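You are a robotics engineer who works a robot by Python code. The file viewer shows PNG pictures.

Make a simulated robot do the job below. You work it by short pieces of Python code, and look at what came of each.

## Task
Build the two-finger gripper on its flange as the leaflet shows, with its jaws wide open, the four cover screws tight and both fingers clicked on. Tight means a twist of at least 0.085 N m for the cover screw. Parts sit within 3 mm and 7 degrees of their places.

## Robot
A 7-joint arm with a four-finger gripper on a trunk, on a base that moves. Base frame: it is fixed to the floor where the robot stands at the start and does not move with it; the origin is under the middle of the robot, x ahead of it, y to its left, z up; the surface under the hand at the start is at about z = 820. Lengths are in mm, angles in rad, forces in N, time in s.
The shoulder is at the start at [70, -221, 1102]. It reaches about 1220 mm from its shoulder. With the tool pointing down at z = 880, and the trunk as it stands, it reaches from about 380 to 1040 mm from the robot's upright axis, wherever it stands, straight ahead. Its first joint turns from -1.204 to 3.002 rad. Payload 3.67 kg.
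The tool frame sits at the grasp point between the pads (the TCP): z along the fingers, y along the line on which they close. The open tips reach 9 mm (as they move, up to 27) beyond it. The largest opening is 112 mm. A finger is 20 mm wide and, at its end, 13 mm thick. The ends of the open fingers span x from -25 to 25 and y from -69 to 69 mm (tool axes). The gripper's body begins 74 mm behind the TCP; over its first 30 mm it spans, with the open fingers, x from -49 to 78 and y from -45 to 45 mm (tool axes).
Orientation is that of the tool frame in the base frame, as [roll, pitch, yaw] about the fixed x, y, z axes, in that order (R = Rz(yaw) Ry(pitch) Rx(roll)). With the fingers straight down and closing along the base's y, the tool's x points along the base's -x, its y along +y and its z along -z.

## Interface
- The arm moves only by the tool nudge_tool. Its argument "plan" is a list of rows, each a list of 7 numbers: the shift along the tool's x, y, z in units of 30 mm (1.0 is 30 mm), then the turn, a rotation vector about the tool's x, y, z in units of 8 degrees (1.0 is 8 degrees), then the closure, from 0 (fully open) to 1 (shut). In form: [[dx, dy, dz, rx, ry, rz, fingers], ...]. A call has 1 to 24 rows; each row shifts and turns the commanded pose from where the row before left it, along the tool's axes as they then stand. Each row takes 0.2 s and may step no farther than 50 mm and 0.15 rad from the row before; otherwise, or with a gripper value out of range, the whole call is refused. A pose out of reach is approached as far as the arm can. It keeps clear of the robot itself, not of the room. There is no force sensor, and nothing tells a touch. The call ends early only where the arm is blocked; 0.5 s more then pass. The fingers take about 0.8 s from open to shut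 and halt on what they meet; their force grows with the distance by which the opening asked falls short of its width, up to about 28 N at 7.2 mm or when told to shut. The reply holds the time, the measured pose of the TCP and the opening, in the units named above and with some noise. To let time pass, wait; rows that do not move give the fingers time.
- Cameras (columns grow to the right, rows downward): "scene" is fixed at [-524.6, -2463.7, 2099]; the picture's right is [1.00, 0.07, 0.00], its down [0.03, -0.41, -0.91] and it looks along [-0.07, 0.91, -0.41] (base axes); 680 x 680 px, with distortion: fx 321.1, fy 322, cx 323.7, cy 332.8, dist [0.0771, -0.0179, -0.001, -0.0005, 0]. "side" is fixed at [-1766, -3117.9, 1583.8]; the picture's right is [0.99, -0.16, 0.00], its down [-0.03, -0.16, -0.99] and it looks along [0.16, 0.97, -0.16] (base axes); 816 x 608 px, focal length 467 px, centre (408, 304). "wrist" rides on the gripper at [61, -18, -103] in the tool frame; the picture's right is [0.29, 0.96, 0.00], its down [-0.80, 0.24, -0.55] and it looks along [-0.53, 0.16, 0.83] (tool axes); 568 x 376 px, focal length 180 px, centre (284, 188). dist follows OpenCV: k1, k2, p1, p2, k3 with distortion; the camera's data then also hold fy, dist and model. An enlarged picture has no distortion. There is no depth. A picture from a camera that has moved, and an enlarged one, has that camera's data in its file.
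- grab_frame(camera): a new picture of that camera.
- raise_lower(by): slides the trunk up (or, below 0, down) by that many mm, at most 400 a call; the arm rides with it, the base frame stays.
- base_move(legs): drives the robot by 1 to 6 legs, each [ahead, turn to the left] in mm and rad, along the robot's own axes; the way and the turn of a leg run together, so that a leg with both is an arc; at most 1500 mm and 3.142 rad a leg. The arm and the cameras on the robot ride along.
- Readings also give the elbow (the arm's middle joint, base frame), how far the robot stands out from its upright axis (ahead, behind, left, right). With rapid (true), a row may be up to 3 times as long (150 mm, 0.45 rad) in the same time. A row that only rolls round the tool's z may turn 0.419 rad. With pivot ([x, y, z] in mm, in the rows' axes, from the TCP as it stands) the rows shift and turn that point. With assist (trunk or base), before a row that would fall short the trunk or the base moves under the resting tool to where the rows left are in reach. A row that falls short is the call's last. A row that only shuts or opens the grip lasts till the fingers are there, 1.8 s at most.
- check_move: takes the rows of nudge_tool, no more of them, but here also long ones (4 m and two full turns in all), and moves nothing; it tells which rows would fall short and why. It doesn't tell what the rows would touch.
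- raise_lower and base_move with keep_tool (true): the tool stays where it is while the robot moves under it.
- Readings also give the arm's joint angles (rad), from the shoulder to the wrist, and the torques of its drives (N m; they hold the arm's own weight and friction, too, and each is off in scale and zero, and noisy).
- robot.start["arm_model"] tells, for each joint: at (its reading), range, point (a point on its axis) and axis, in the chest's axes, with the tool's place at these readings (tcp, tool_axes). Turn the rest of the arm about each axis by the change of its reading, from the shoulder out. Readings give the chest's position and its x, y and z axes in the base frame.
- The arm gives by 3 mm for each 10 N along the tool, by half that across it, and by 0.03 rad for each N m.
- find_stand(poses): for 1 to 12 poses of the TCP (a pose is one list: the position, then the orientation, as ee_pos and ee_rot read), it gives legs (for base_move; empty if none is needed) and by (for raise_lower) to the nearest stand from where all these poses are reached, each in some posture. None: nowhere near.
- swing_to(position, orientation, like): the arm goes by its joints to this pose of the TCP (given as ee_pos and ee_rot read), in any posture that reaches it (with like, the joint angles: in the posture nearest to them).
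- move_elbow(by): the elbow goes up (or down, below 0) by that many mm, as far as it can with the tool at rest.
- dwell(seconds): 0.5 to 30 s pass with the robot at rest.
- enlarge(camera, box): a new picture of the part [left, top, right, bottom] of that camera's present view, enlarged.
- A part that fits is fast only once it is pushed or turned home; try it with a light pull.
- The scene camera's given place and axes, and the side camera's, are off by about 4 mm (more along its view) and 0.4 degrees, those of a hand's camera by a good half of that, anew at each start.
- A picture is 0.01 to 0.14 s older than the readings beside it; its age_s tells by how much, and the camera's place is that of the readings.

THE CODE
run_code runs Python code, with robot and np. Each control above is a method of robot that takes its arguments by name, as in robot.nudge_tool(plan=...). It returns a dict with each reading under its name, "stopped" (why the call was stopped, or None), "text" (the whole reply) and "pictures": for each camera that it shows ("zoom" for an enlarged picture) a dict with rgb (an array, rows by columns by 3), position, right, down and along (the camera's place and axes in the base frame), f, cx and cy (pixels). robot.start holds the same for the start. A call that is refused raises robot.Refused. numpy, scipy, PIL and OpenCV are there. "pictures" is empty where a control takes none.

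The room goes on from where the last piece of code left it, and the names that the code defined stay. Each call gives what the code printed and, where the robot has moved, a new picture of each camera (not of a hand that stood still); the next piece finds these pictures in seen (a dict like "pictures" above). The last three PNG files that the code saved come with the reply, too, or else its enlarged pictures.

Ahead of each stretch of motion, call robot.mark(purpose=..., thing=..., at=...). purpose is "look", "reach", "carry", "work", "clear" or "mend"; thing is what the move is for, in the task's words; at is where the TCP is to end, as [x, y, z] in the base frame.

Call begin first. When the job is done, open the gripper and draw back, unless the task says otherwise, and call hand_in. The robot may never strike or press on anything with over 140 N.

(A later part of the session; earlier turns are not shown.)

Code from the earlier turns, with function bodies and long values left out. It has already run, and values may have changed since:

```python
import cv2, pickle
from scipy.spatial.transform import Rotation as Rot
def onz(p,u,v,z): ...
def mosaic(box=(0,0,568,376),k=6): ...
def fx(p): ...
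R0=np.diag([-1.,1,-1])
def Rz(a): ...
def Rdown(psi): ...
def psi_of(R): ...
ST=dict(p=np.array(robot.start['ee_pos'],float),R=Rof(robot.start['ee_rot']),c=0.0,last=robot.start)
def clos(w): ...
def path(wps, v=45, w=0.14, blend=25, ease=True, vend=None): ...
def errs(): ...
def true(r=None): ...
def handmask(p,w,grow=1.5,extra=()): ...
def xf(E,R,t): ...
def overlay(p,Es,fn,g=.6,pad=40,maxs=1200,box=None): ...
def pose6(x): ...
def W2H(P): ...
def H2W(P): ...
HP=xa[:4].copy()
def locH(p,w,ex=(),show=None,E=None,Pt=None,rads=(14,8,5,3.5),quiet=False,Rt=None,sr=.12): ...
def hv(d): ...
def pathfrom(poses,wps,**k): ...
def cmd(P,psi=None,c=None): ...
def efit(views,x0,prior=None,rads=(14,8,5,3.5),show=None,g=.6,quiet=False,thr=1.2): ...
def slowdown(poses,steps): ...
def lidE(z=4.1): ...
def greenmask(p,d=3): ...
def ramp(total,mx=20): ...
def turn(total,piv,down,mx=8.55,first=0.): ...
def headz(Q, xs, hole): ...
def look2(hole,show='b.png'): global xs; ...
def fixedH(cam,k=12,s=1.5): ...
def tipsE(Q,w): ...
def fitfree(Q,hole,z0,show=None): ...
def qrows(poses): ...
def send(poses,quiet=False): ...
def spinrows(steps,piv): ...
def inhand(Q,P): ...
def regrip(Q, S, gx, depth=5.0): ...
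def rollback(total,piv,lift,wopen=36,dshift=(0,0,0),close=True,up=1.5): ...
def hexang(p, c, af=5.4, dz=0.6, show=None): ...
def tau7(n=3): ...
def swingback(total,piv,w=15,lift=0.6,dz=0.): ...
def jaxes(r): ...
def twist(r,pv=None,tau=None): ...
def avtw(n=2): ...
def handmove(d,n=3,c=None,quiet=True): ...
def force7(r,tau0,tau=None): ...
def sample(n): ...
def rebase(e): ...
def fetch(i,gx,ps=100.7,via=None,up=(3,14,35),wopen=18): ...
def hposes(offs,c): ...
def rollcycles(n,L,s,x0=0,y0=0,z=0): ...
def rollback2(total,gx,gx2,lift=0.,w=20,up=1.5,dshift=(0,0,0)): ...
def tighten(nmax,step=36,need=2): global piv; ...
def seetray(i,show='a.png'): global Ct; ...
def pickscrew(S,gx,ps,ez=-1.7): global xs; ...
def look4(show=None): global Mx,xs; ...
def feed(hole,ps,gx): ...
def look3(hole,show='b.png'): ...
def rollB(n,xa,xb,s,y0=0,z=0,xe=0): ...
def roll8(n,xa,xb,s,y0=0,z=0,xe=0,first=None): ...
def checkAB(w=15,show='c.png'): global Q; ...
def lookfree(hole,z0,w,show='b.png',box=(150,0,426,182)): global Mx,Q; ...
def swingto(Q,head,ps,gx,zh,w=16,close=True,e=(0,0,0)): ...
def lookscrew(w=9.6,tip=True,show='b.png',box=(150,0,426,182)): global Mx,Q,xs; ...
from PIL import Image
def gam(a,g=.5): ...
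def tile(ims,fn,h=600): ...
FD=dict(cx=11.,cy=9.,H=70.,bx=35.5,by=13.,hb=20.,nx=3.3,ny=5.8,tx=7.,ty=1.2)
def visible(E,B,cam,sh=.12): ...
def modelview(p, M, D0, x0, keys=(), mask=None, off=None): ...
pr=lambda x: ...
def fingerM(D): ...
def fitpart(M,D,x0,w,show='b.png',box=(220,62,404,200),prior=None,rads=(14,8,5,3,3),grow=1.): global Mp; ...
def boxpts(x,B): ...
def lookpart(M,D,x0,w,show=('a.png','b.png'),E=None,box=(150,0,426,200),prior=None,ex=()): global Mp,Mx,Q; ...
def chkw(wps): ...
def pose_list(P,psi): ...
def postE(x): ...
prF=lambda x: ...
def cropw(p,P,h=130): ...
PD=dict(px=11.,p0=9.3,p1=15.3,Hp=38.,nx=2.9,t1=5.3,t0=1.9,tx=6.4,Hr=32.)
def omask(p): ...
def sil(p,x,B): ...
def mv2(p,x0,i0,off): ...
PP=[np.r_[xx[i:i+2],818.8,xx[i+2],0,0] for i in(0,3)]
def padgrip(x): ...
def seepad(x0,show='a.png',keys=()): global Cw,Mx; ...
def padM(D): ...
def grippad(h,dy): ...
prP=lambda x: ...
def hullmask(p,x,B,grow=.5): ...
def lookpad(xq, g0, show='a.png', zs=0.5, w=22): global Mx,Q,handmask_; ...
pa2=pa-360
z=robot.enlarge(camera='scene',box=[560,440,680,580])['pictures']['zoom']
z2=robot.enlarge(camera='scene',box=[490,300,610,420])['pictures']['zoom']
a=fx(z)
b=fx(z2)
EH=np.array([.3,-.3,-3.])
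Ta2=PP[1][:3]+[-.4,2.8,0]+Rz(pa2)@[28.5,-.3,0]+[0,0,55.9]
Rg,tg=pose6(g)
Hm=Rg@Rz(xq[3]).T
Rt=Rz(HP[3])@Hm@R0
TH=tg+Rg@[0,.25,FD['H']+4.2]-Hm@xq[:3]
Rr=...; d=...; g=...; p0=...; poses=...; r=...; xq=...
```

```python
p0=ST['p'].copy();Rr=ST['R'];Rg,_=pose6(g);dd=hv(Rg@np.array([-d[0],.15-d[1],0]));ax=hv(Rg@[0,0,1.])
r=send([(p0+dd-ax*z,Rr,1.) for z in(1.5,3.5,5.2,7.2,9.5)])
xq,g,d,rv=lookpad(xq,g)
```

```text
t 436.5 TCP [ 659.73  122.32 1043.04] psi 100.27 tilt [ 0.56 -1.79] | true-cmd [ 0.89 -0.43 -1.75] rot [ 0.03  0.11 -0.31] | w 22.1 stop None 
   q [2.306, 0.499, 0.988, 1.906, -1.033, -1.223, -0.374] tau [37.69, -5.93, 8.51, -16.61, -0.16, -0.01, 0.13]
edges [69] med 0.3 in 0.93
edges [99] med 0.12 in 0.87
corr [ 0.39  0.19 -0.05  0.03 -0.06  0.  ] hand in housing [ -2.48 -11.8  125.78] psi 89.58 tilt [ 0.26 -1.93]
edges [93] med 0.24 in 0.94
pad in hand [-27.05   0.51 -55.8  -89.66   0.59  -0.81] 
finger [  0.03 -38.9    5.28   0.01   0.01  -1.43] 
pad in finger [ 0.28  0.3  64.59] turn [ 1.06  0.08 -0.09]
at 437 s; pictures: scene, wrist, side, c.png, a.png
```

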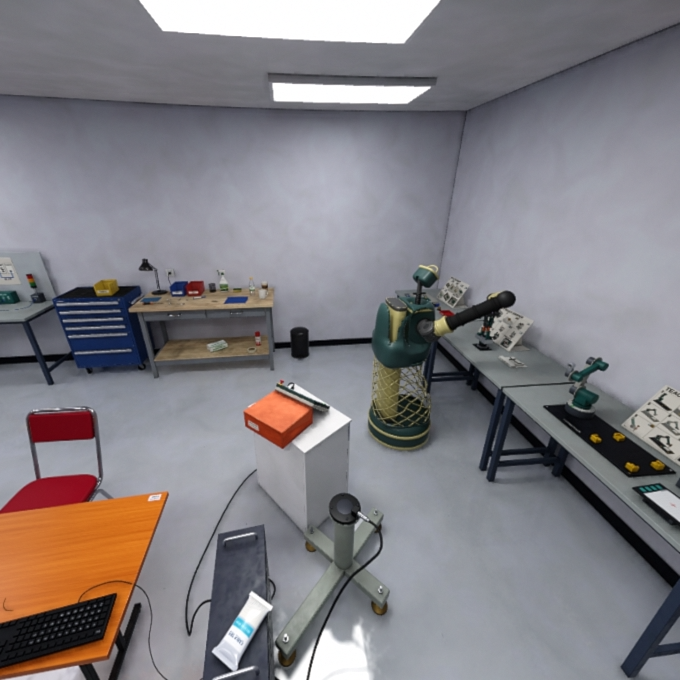

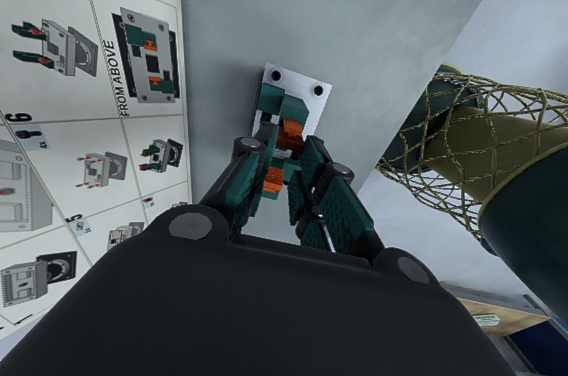

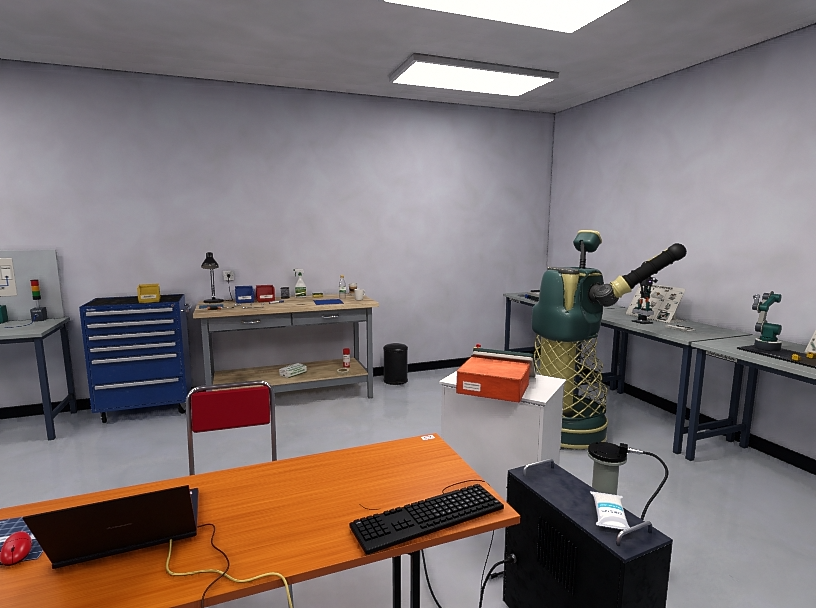

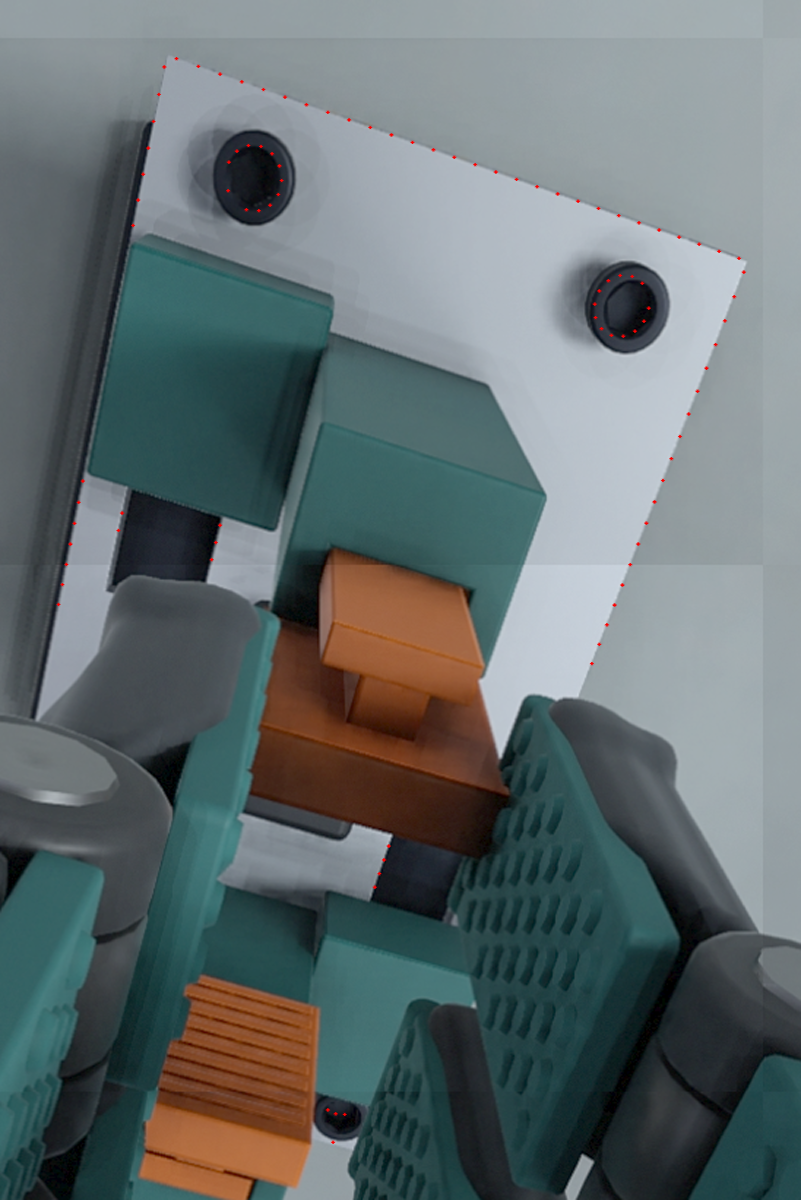

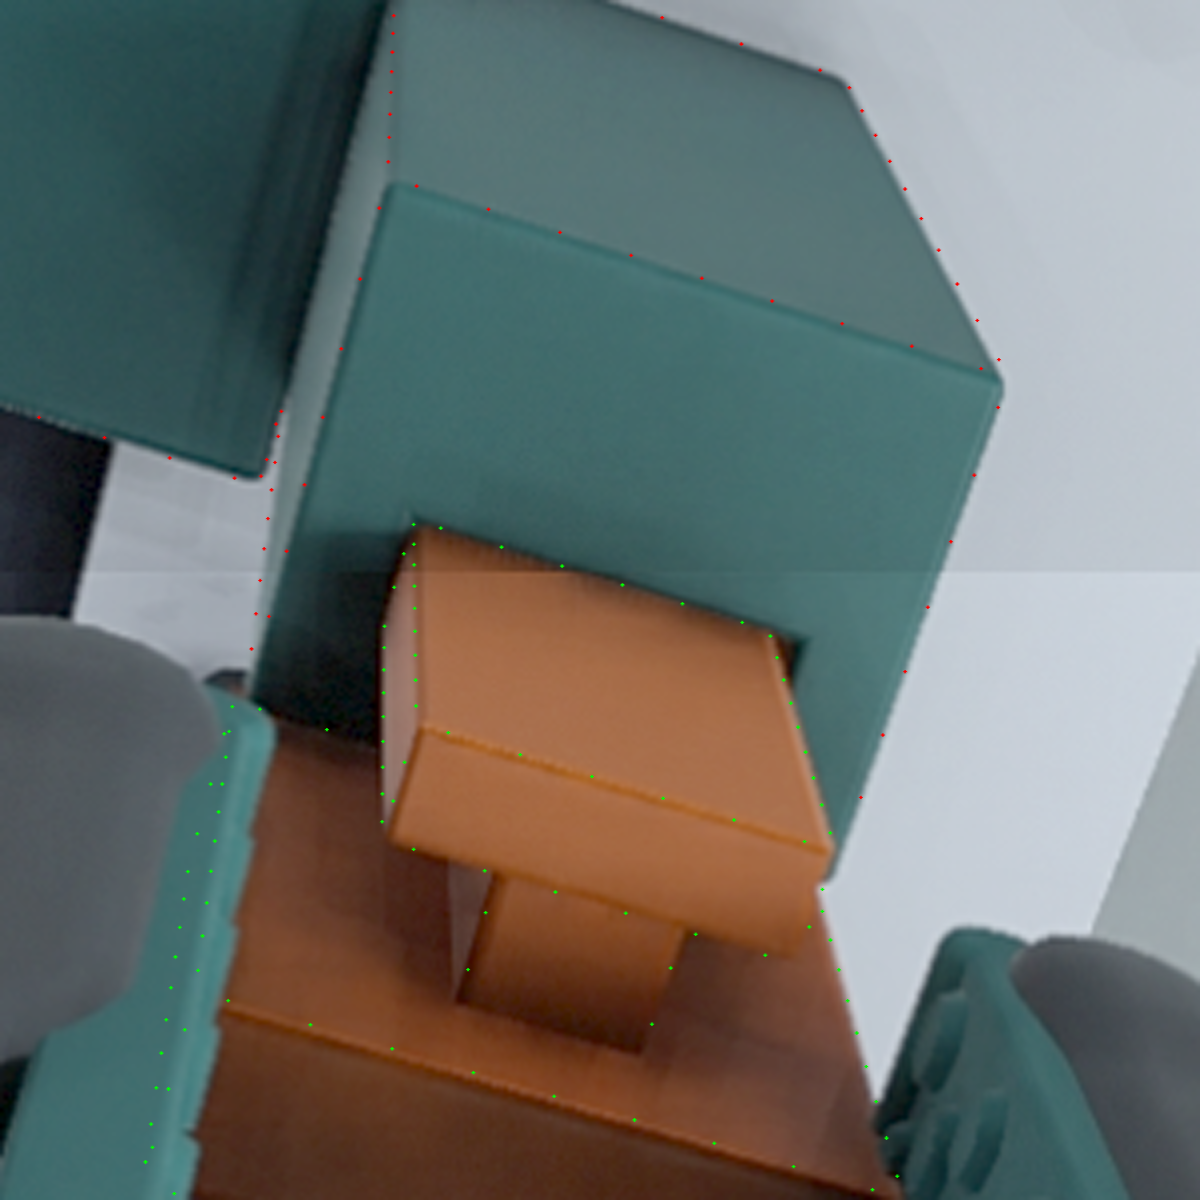

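```python
p0=ST['p'].copy();Rr=ST['R'];yH=hv([0,1,0])
def at(z):
    f=min(1,z/20.);return (p0+hv([2.7*f,.3*f,-z]),Rz(.3*f)@Rot.from_rotvec(np.radians(1.9*f)*yH).as_matrix()@Rr,1.)
r=send([at(z) for z in(2,5,9,13.5,18,21.5,23.7)],quiet=True)
P=W2H(true()[0]);print(P,errs()[0])
if P[2]<104.5:
    robot.mark(purpose='work',thing='pad',at=list(true()[0]))
    r=send([at(z) for z in(26,27.8)])
xq,g,d,rv=lookpad(xq,g,zs=.2)
```

```text
[ -1.53 -11.49 102.82] [-0.49 -0.5  -1.09]
t 439.0 TCP [ 661.25  124.44 1020.31] psi 100.57 tilt [-0.26 -0.24] | true-cmd [-0.29  0.79  3.37] rot [-0.44 -0.23 -0.33] | w 22.1 stop None 
   q [2.269, 0.49, 0.981, 1.897, -1.037, -1.22, -0.382] tau [32.53, -6.1, 5.84, -12.84, 0.11, 0.61, 0.09]
edges [44] med 0.37 in 0.86
edges [96] med 0.11 in 0.91
corr [ 0.22 -0.28 -0.19 -0.05 -0.04  0.02] hand in housing [ -0.83 -10.62 102.83] psi 89.90 tilt [-0.35 -0.22]
edges [91] med 0.31 in 0.93
pad in hand [-28.16   0.32 -55.81 -89.66   0.01   1.4 ] 
finger [ -0.02 -38.49   5.31  -0.03  -0.14  -1.22] 
pad in finger [-0.07 -0.73 41.89] turn [-1.61  1.01  0.29]
at 439 s; pictures: scene, wrist, side, c.png, a.png
```

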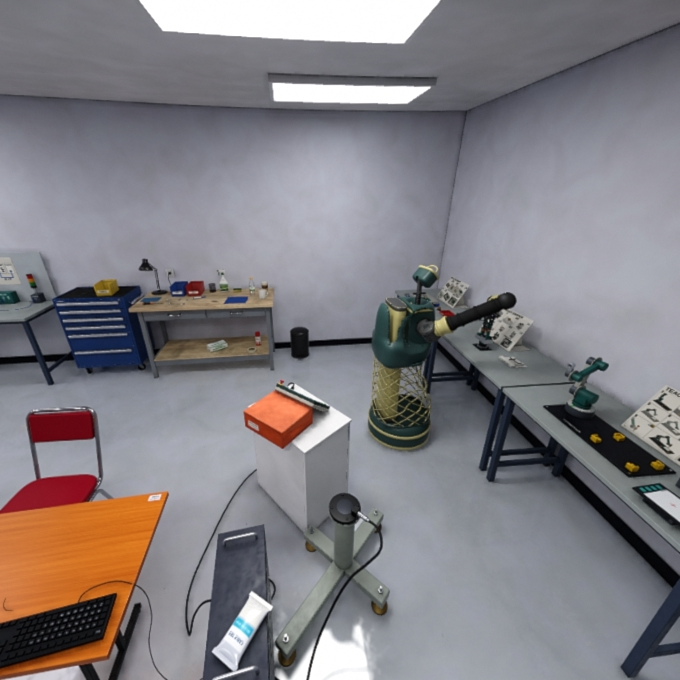

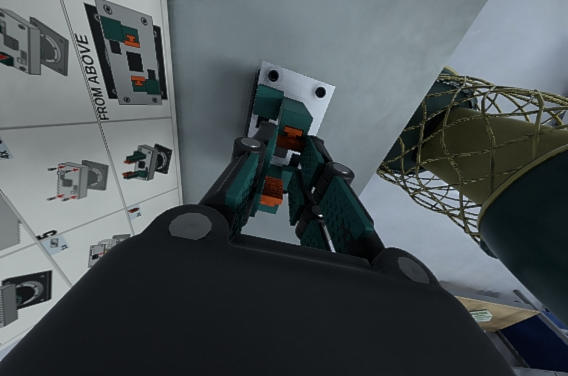

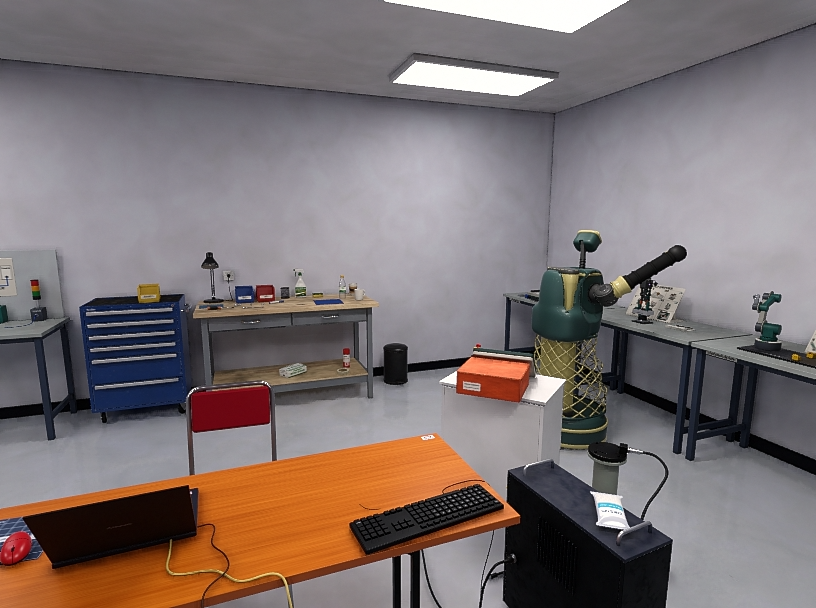

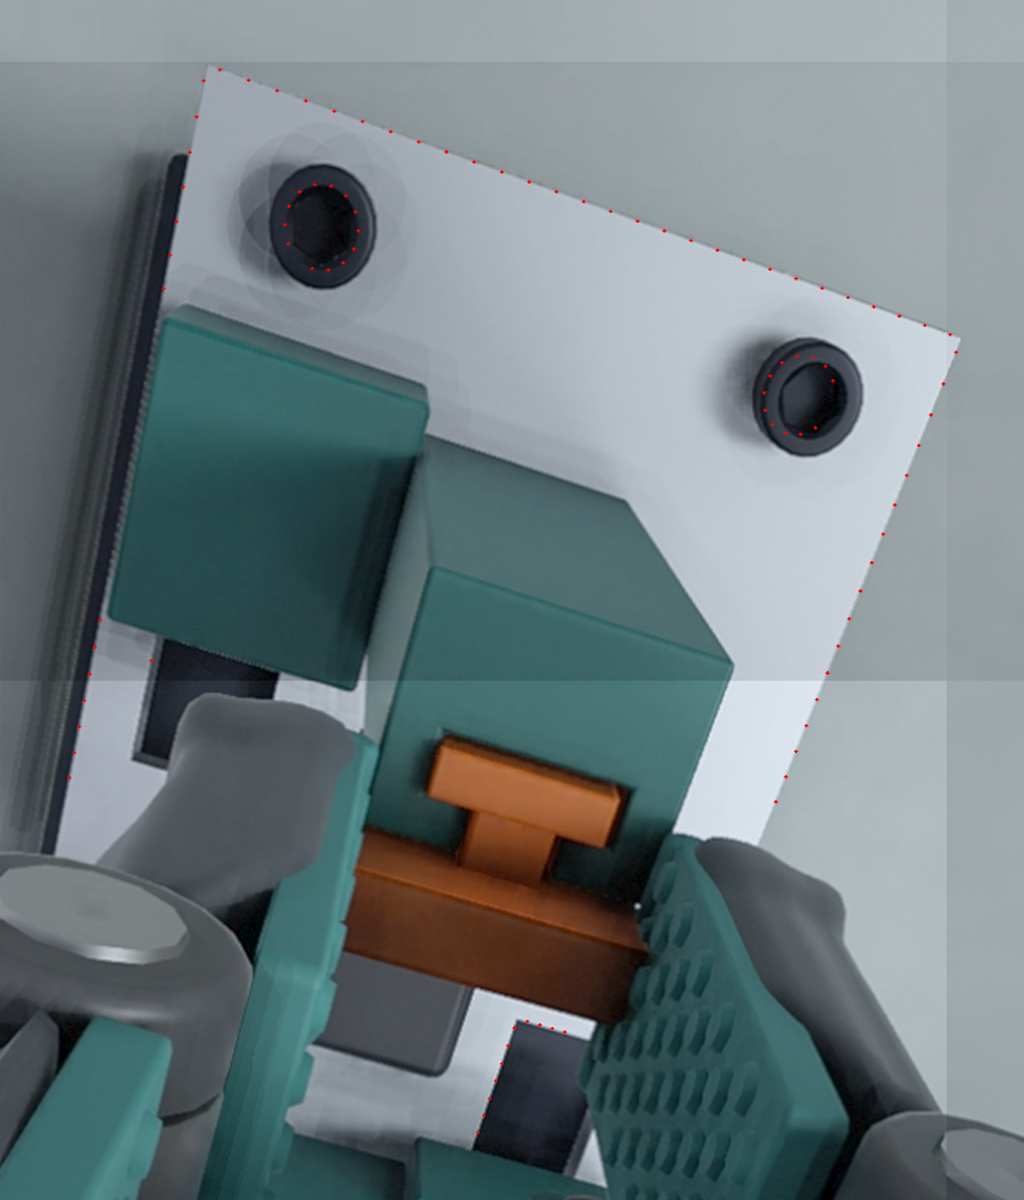

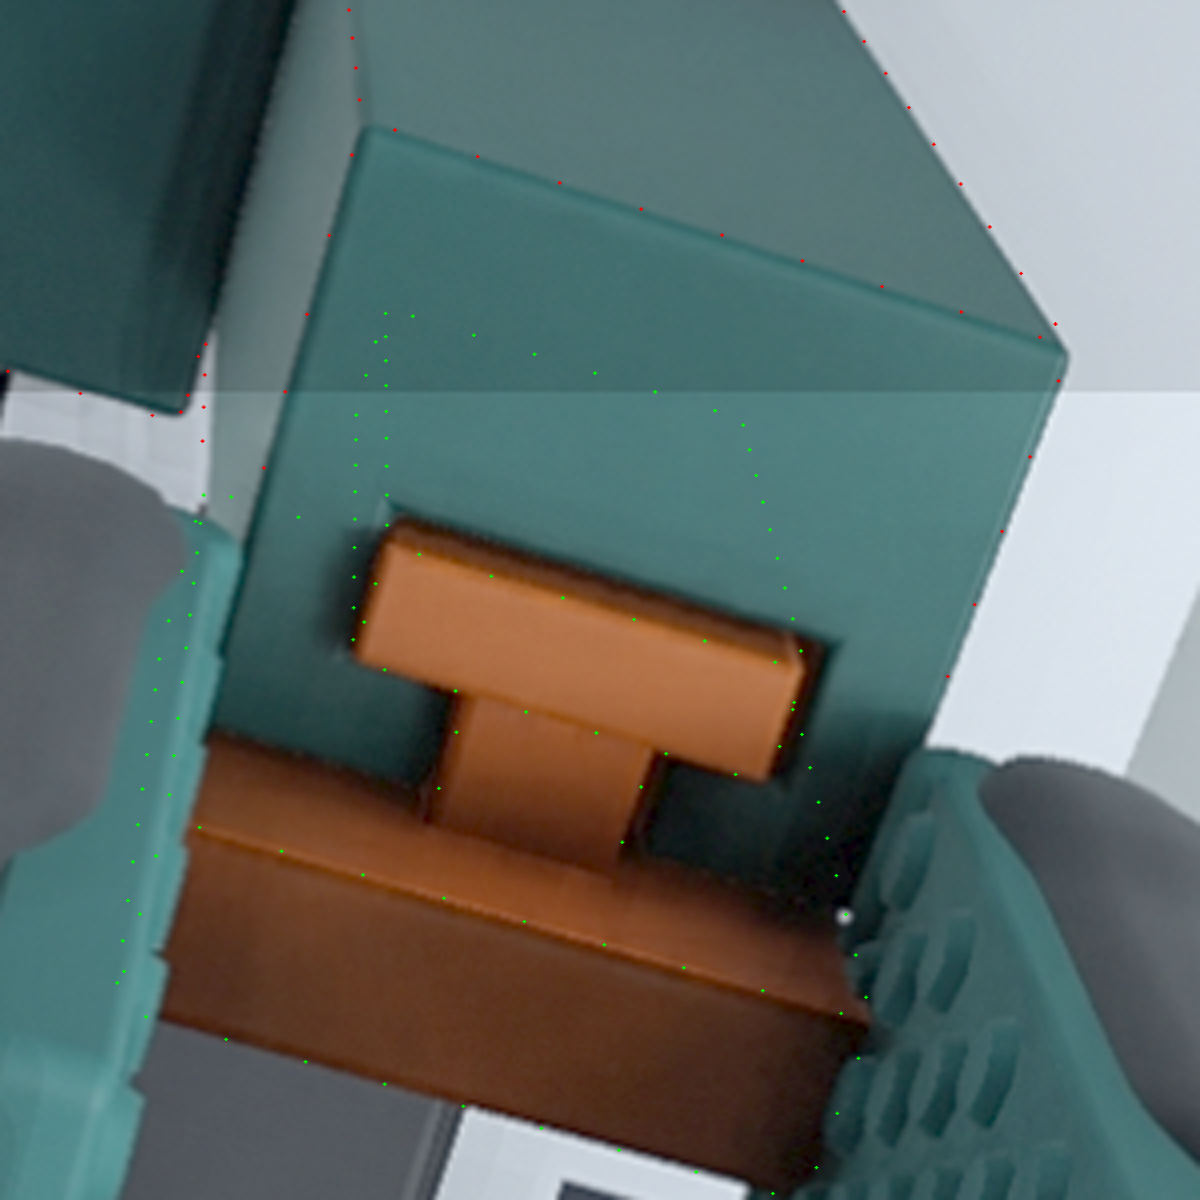

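```python
robot.mark(purpose='clear',thing='pad',at=list(true()[0]+[0,0,75]))
p0=ST['p'].copy();Rr=ST['R'];s=hv([.9,0,0])
poses=[(p0+s*.5+[0,0,3.3],Rr,1.),(p0+s+[0,0,5.2],Rr,1.),(p0+s+[0,0,5.5],Rr,clos(34))]+[(p0+s+[0,0,z],Rr,clos(w)) for z,w in((11,42),(26,56),(48,80),(68,104),(78,112))]
r=send(poses)
Mx=mosaic((200,40,384,226));MZ=Mx
gm=greenmask(Mx,4)|(cv2.dilate(omask(Mx).astype(np.uint8),np.ones((9,9),np.uint8))>0)
hm=handmask
handmask=lambda p,w,g,ex=():gm
try:Q=locH(Mx,100,(),E=lidE(),rads=(20,14,8,5,3.5))
finally:handmask=hm
Es=[]
for g0 in(np.array([0,-38.6,5.3,0,0,-1.3]),np.array([0,37.6,5.3,180,0,.6])):
    om=cv2.dilate(omask(Mx).astype(np.uint8),np.ones((9,9),np.uint8))>0
    g=efit([modelview(Q,fingerM,FD,g0,mask=om)],g0,lambda v:np.r_[(v[4:6]-g0[4:6])/1.5,(v[2]-5.3)/.3],rads=(12,8,5,3,3),g=.5,thr=1.)
    Rg,tg=pose6(g);q0=np.r_[tg+Rg@[0,0,41.9],g[3:]]
    E,B=padM(PD);Rq,tq=pose6(q0);ok=visible(E,B,Rq.T@(Q['position']-tq))&visible(E+[0,0,41.9,0,0,0],fingerM(FD)[1],Rg.T@(Q['position']-tg))
    f=lambda x,ok=ok,E=E:xf(E[ok],*pose6(x))
    q=efit([(Q,None,f)],q0,lambda v:np.r_[(v[3:]-q0[3:])/.7,(v[2]-q0[2])/1.],rads=(8,5,3,3),g=.6,thr=1.5)
    print('finger',g,'\n  pad in finger',Rg.T@(q[:3]-tg),q[3:],'pad centre in housing',q[:3]+pose6(q)[0]@[0,10,17.6]);Es+=[f(q)]
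overlay(Q,Es,'a.png',g=.55,box=(200,120,950,1050))
```

```text
t 441.3 TCP [ 661.13  124.53 1092.87] psi 100.94 tilt [0.18 0.15] | true-cmd [-1.23  0.65 -2.07] rot [-0.    0.16  0.04] | w 111.8 stop None 
   q [2.33, 0.503, 1.035, 1.845, -0.955, -1.319, -0.433] tau [36.93, -6.36, 8.4, -17.13, 0.08, -0.09, 0.15]
edges [193] med 0.24 in 0.97
corr [ 0.6  -0.14  0.06 -0.03 -0.11  0.02] hand in housing [ -0.41 -10.35 175.63] psi 90.26 tilt [0.17 0.  ]
edges [96] med 0.32 in 0.93
edges [72] med 0.39 in 0.96
finger [  0.26 -38.51   5.31  -0.06  -0.08  -0.21] 
  pad in finger [-0.12  0.45 42.08] [-0.1  -0.38  0.14] pad centre in housing [  0.05 -27.88  64.92]
edges [81] med 0.37 in 0.94
edges [89] med 0.31 in 0.97
finger [ -0.28  38.     5.3  180.12  -0.39   0.56] 
  pad in finger [-0.01 -0.09 41.65] [180.36   1.     0.38] pad centre in housing [ 0.31 28.06 64.37]
at 441 s; pictures: scene, wrist, side, a.png
```

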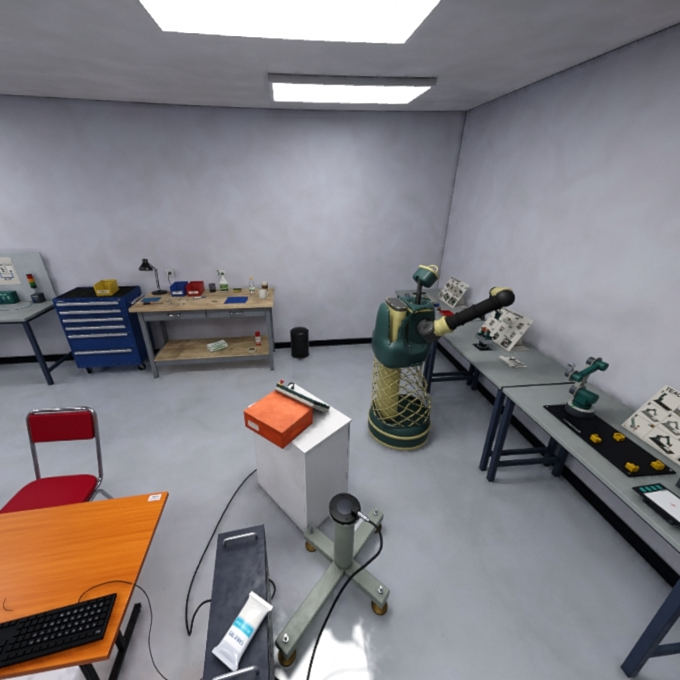

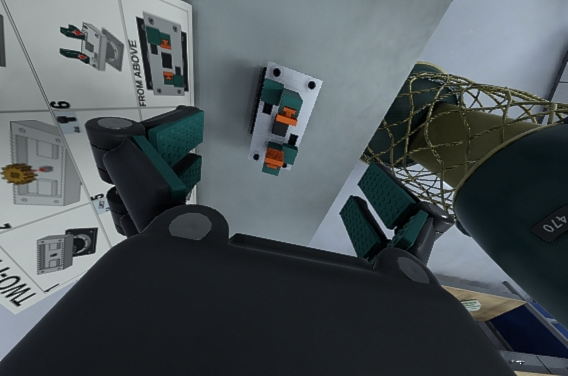

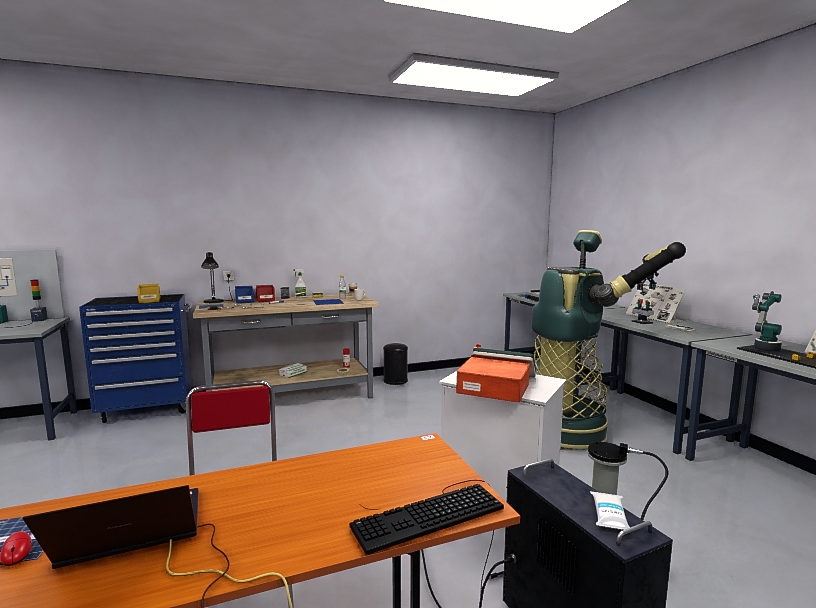

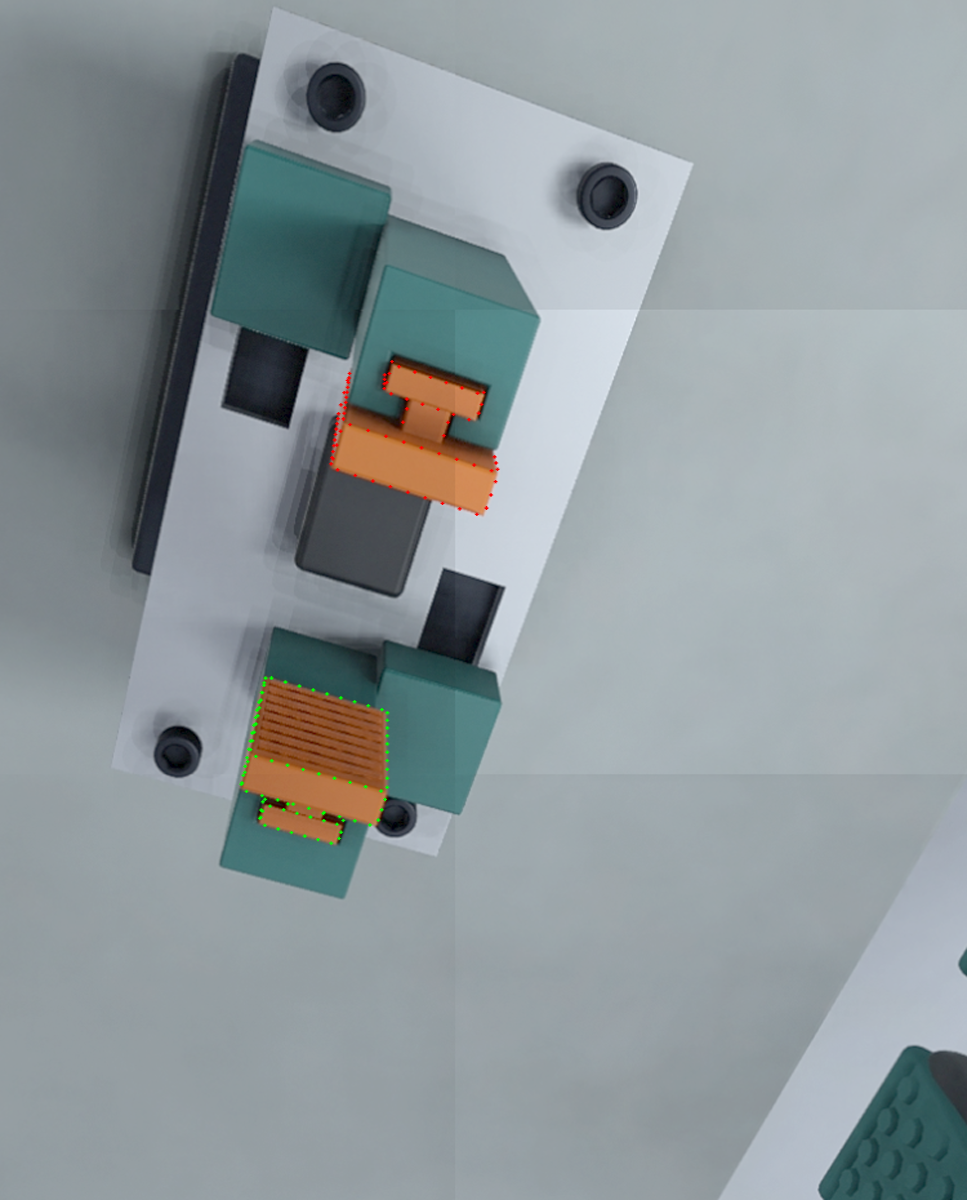

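```python
z=robot.enlarge(camera='side',box=[610,270,746,350])['pictures']['zoom'];Image.fromarray(gam(z['rgb'],.8)).save('a.png')
z=robot.enlarge(camera='scene',box=[455,290,568,403])['pictures']['zoom'];Image.fromarray(gam(z['rgb'],.8)).save('b.png')
```

```text
at 441 s; pictures: a.png, b.png
```

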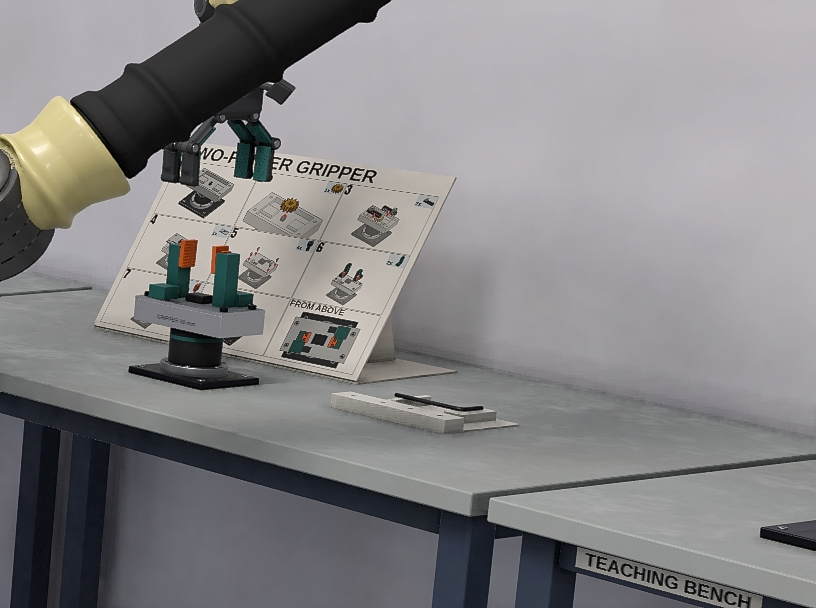

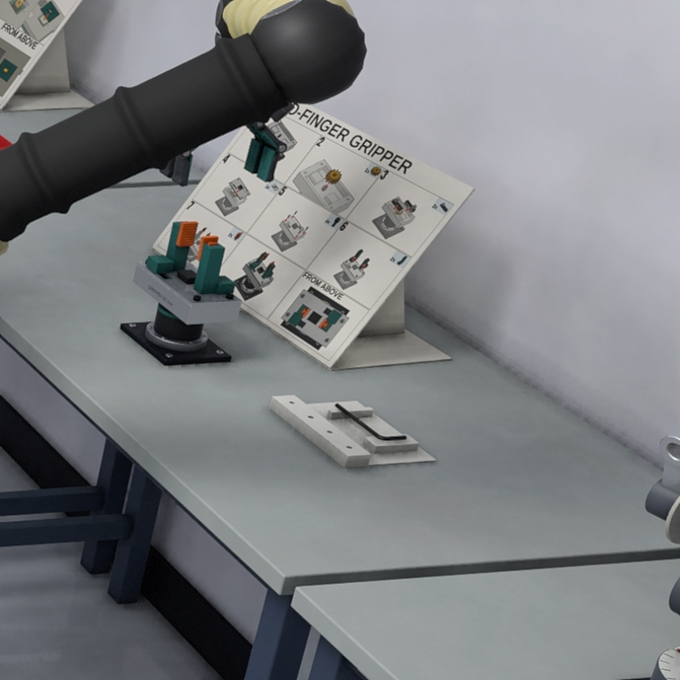

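Request:
hand_in()

```text
Handed in.
```

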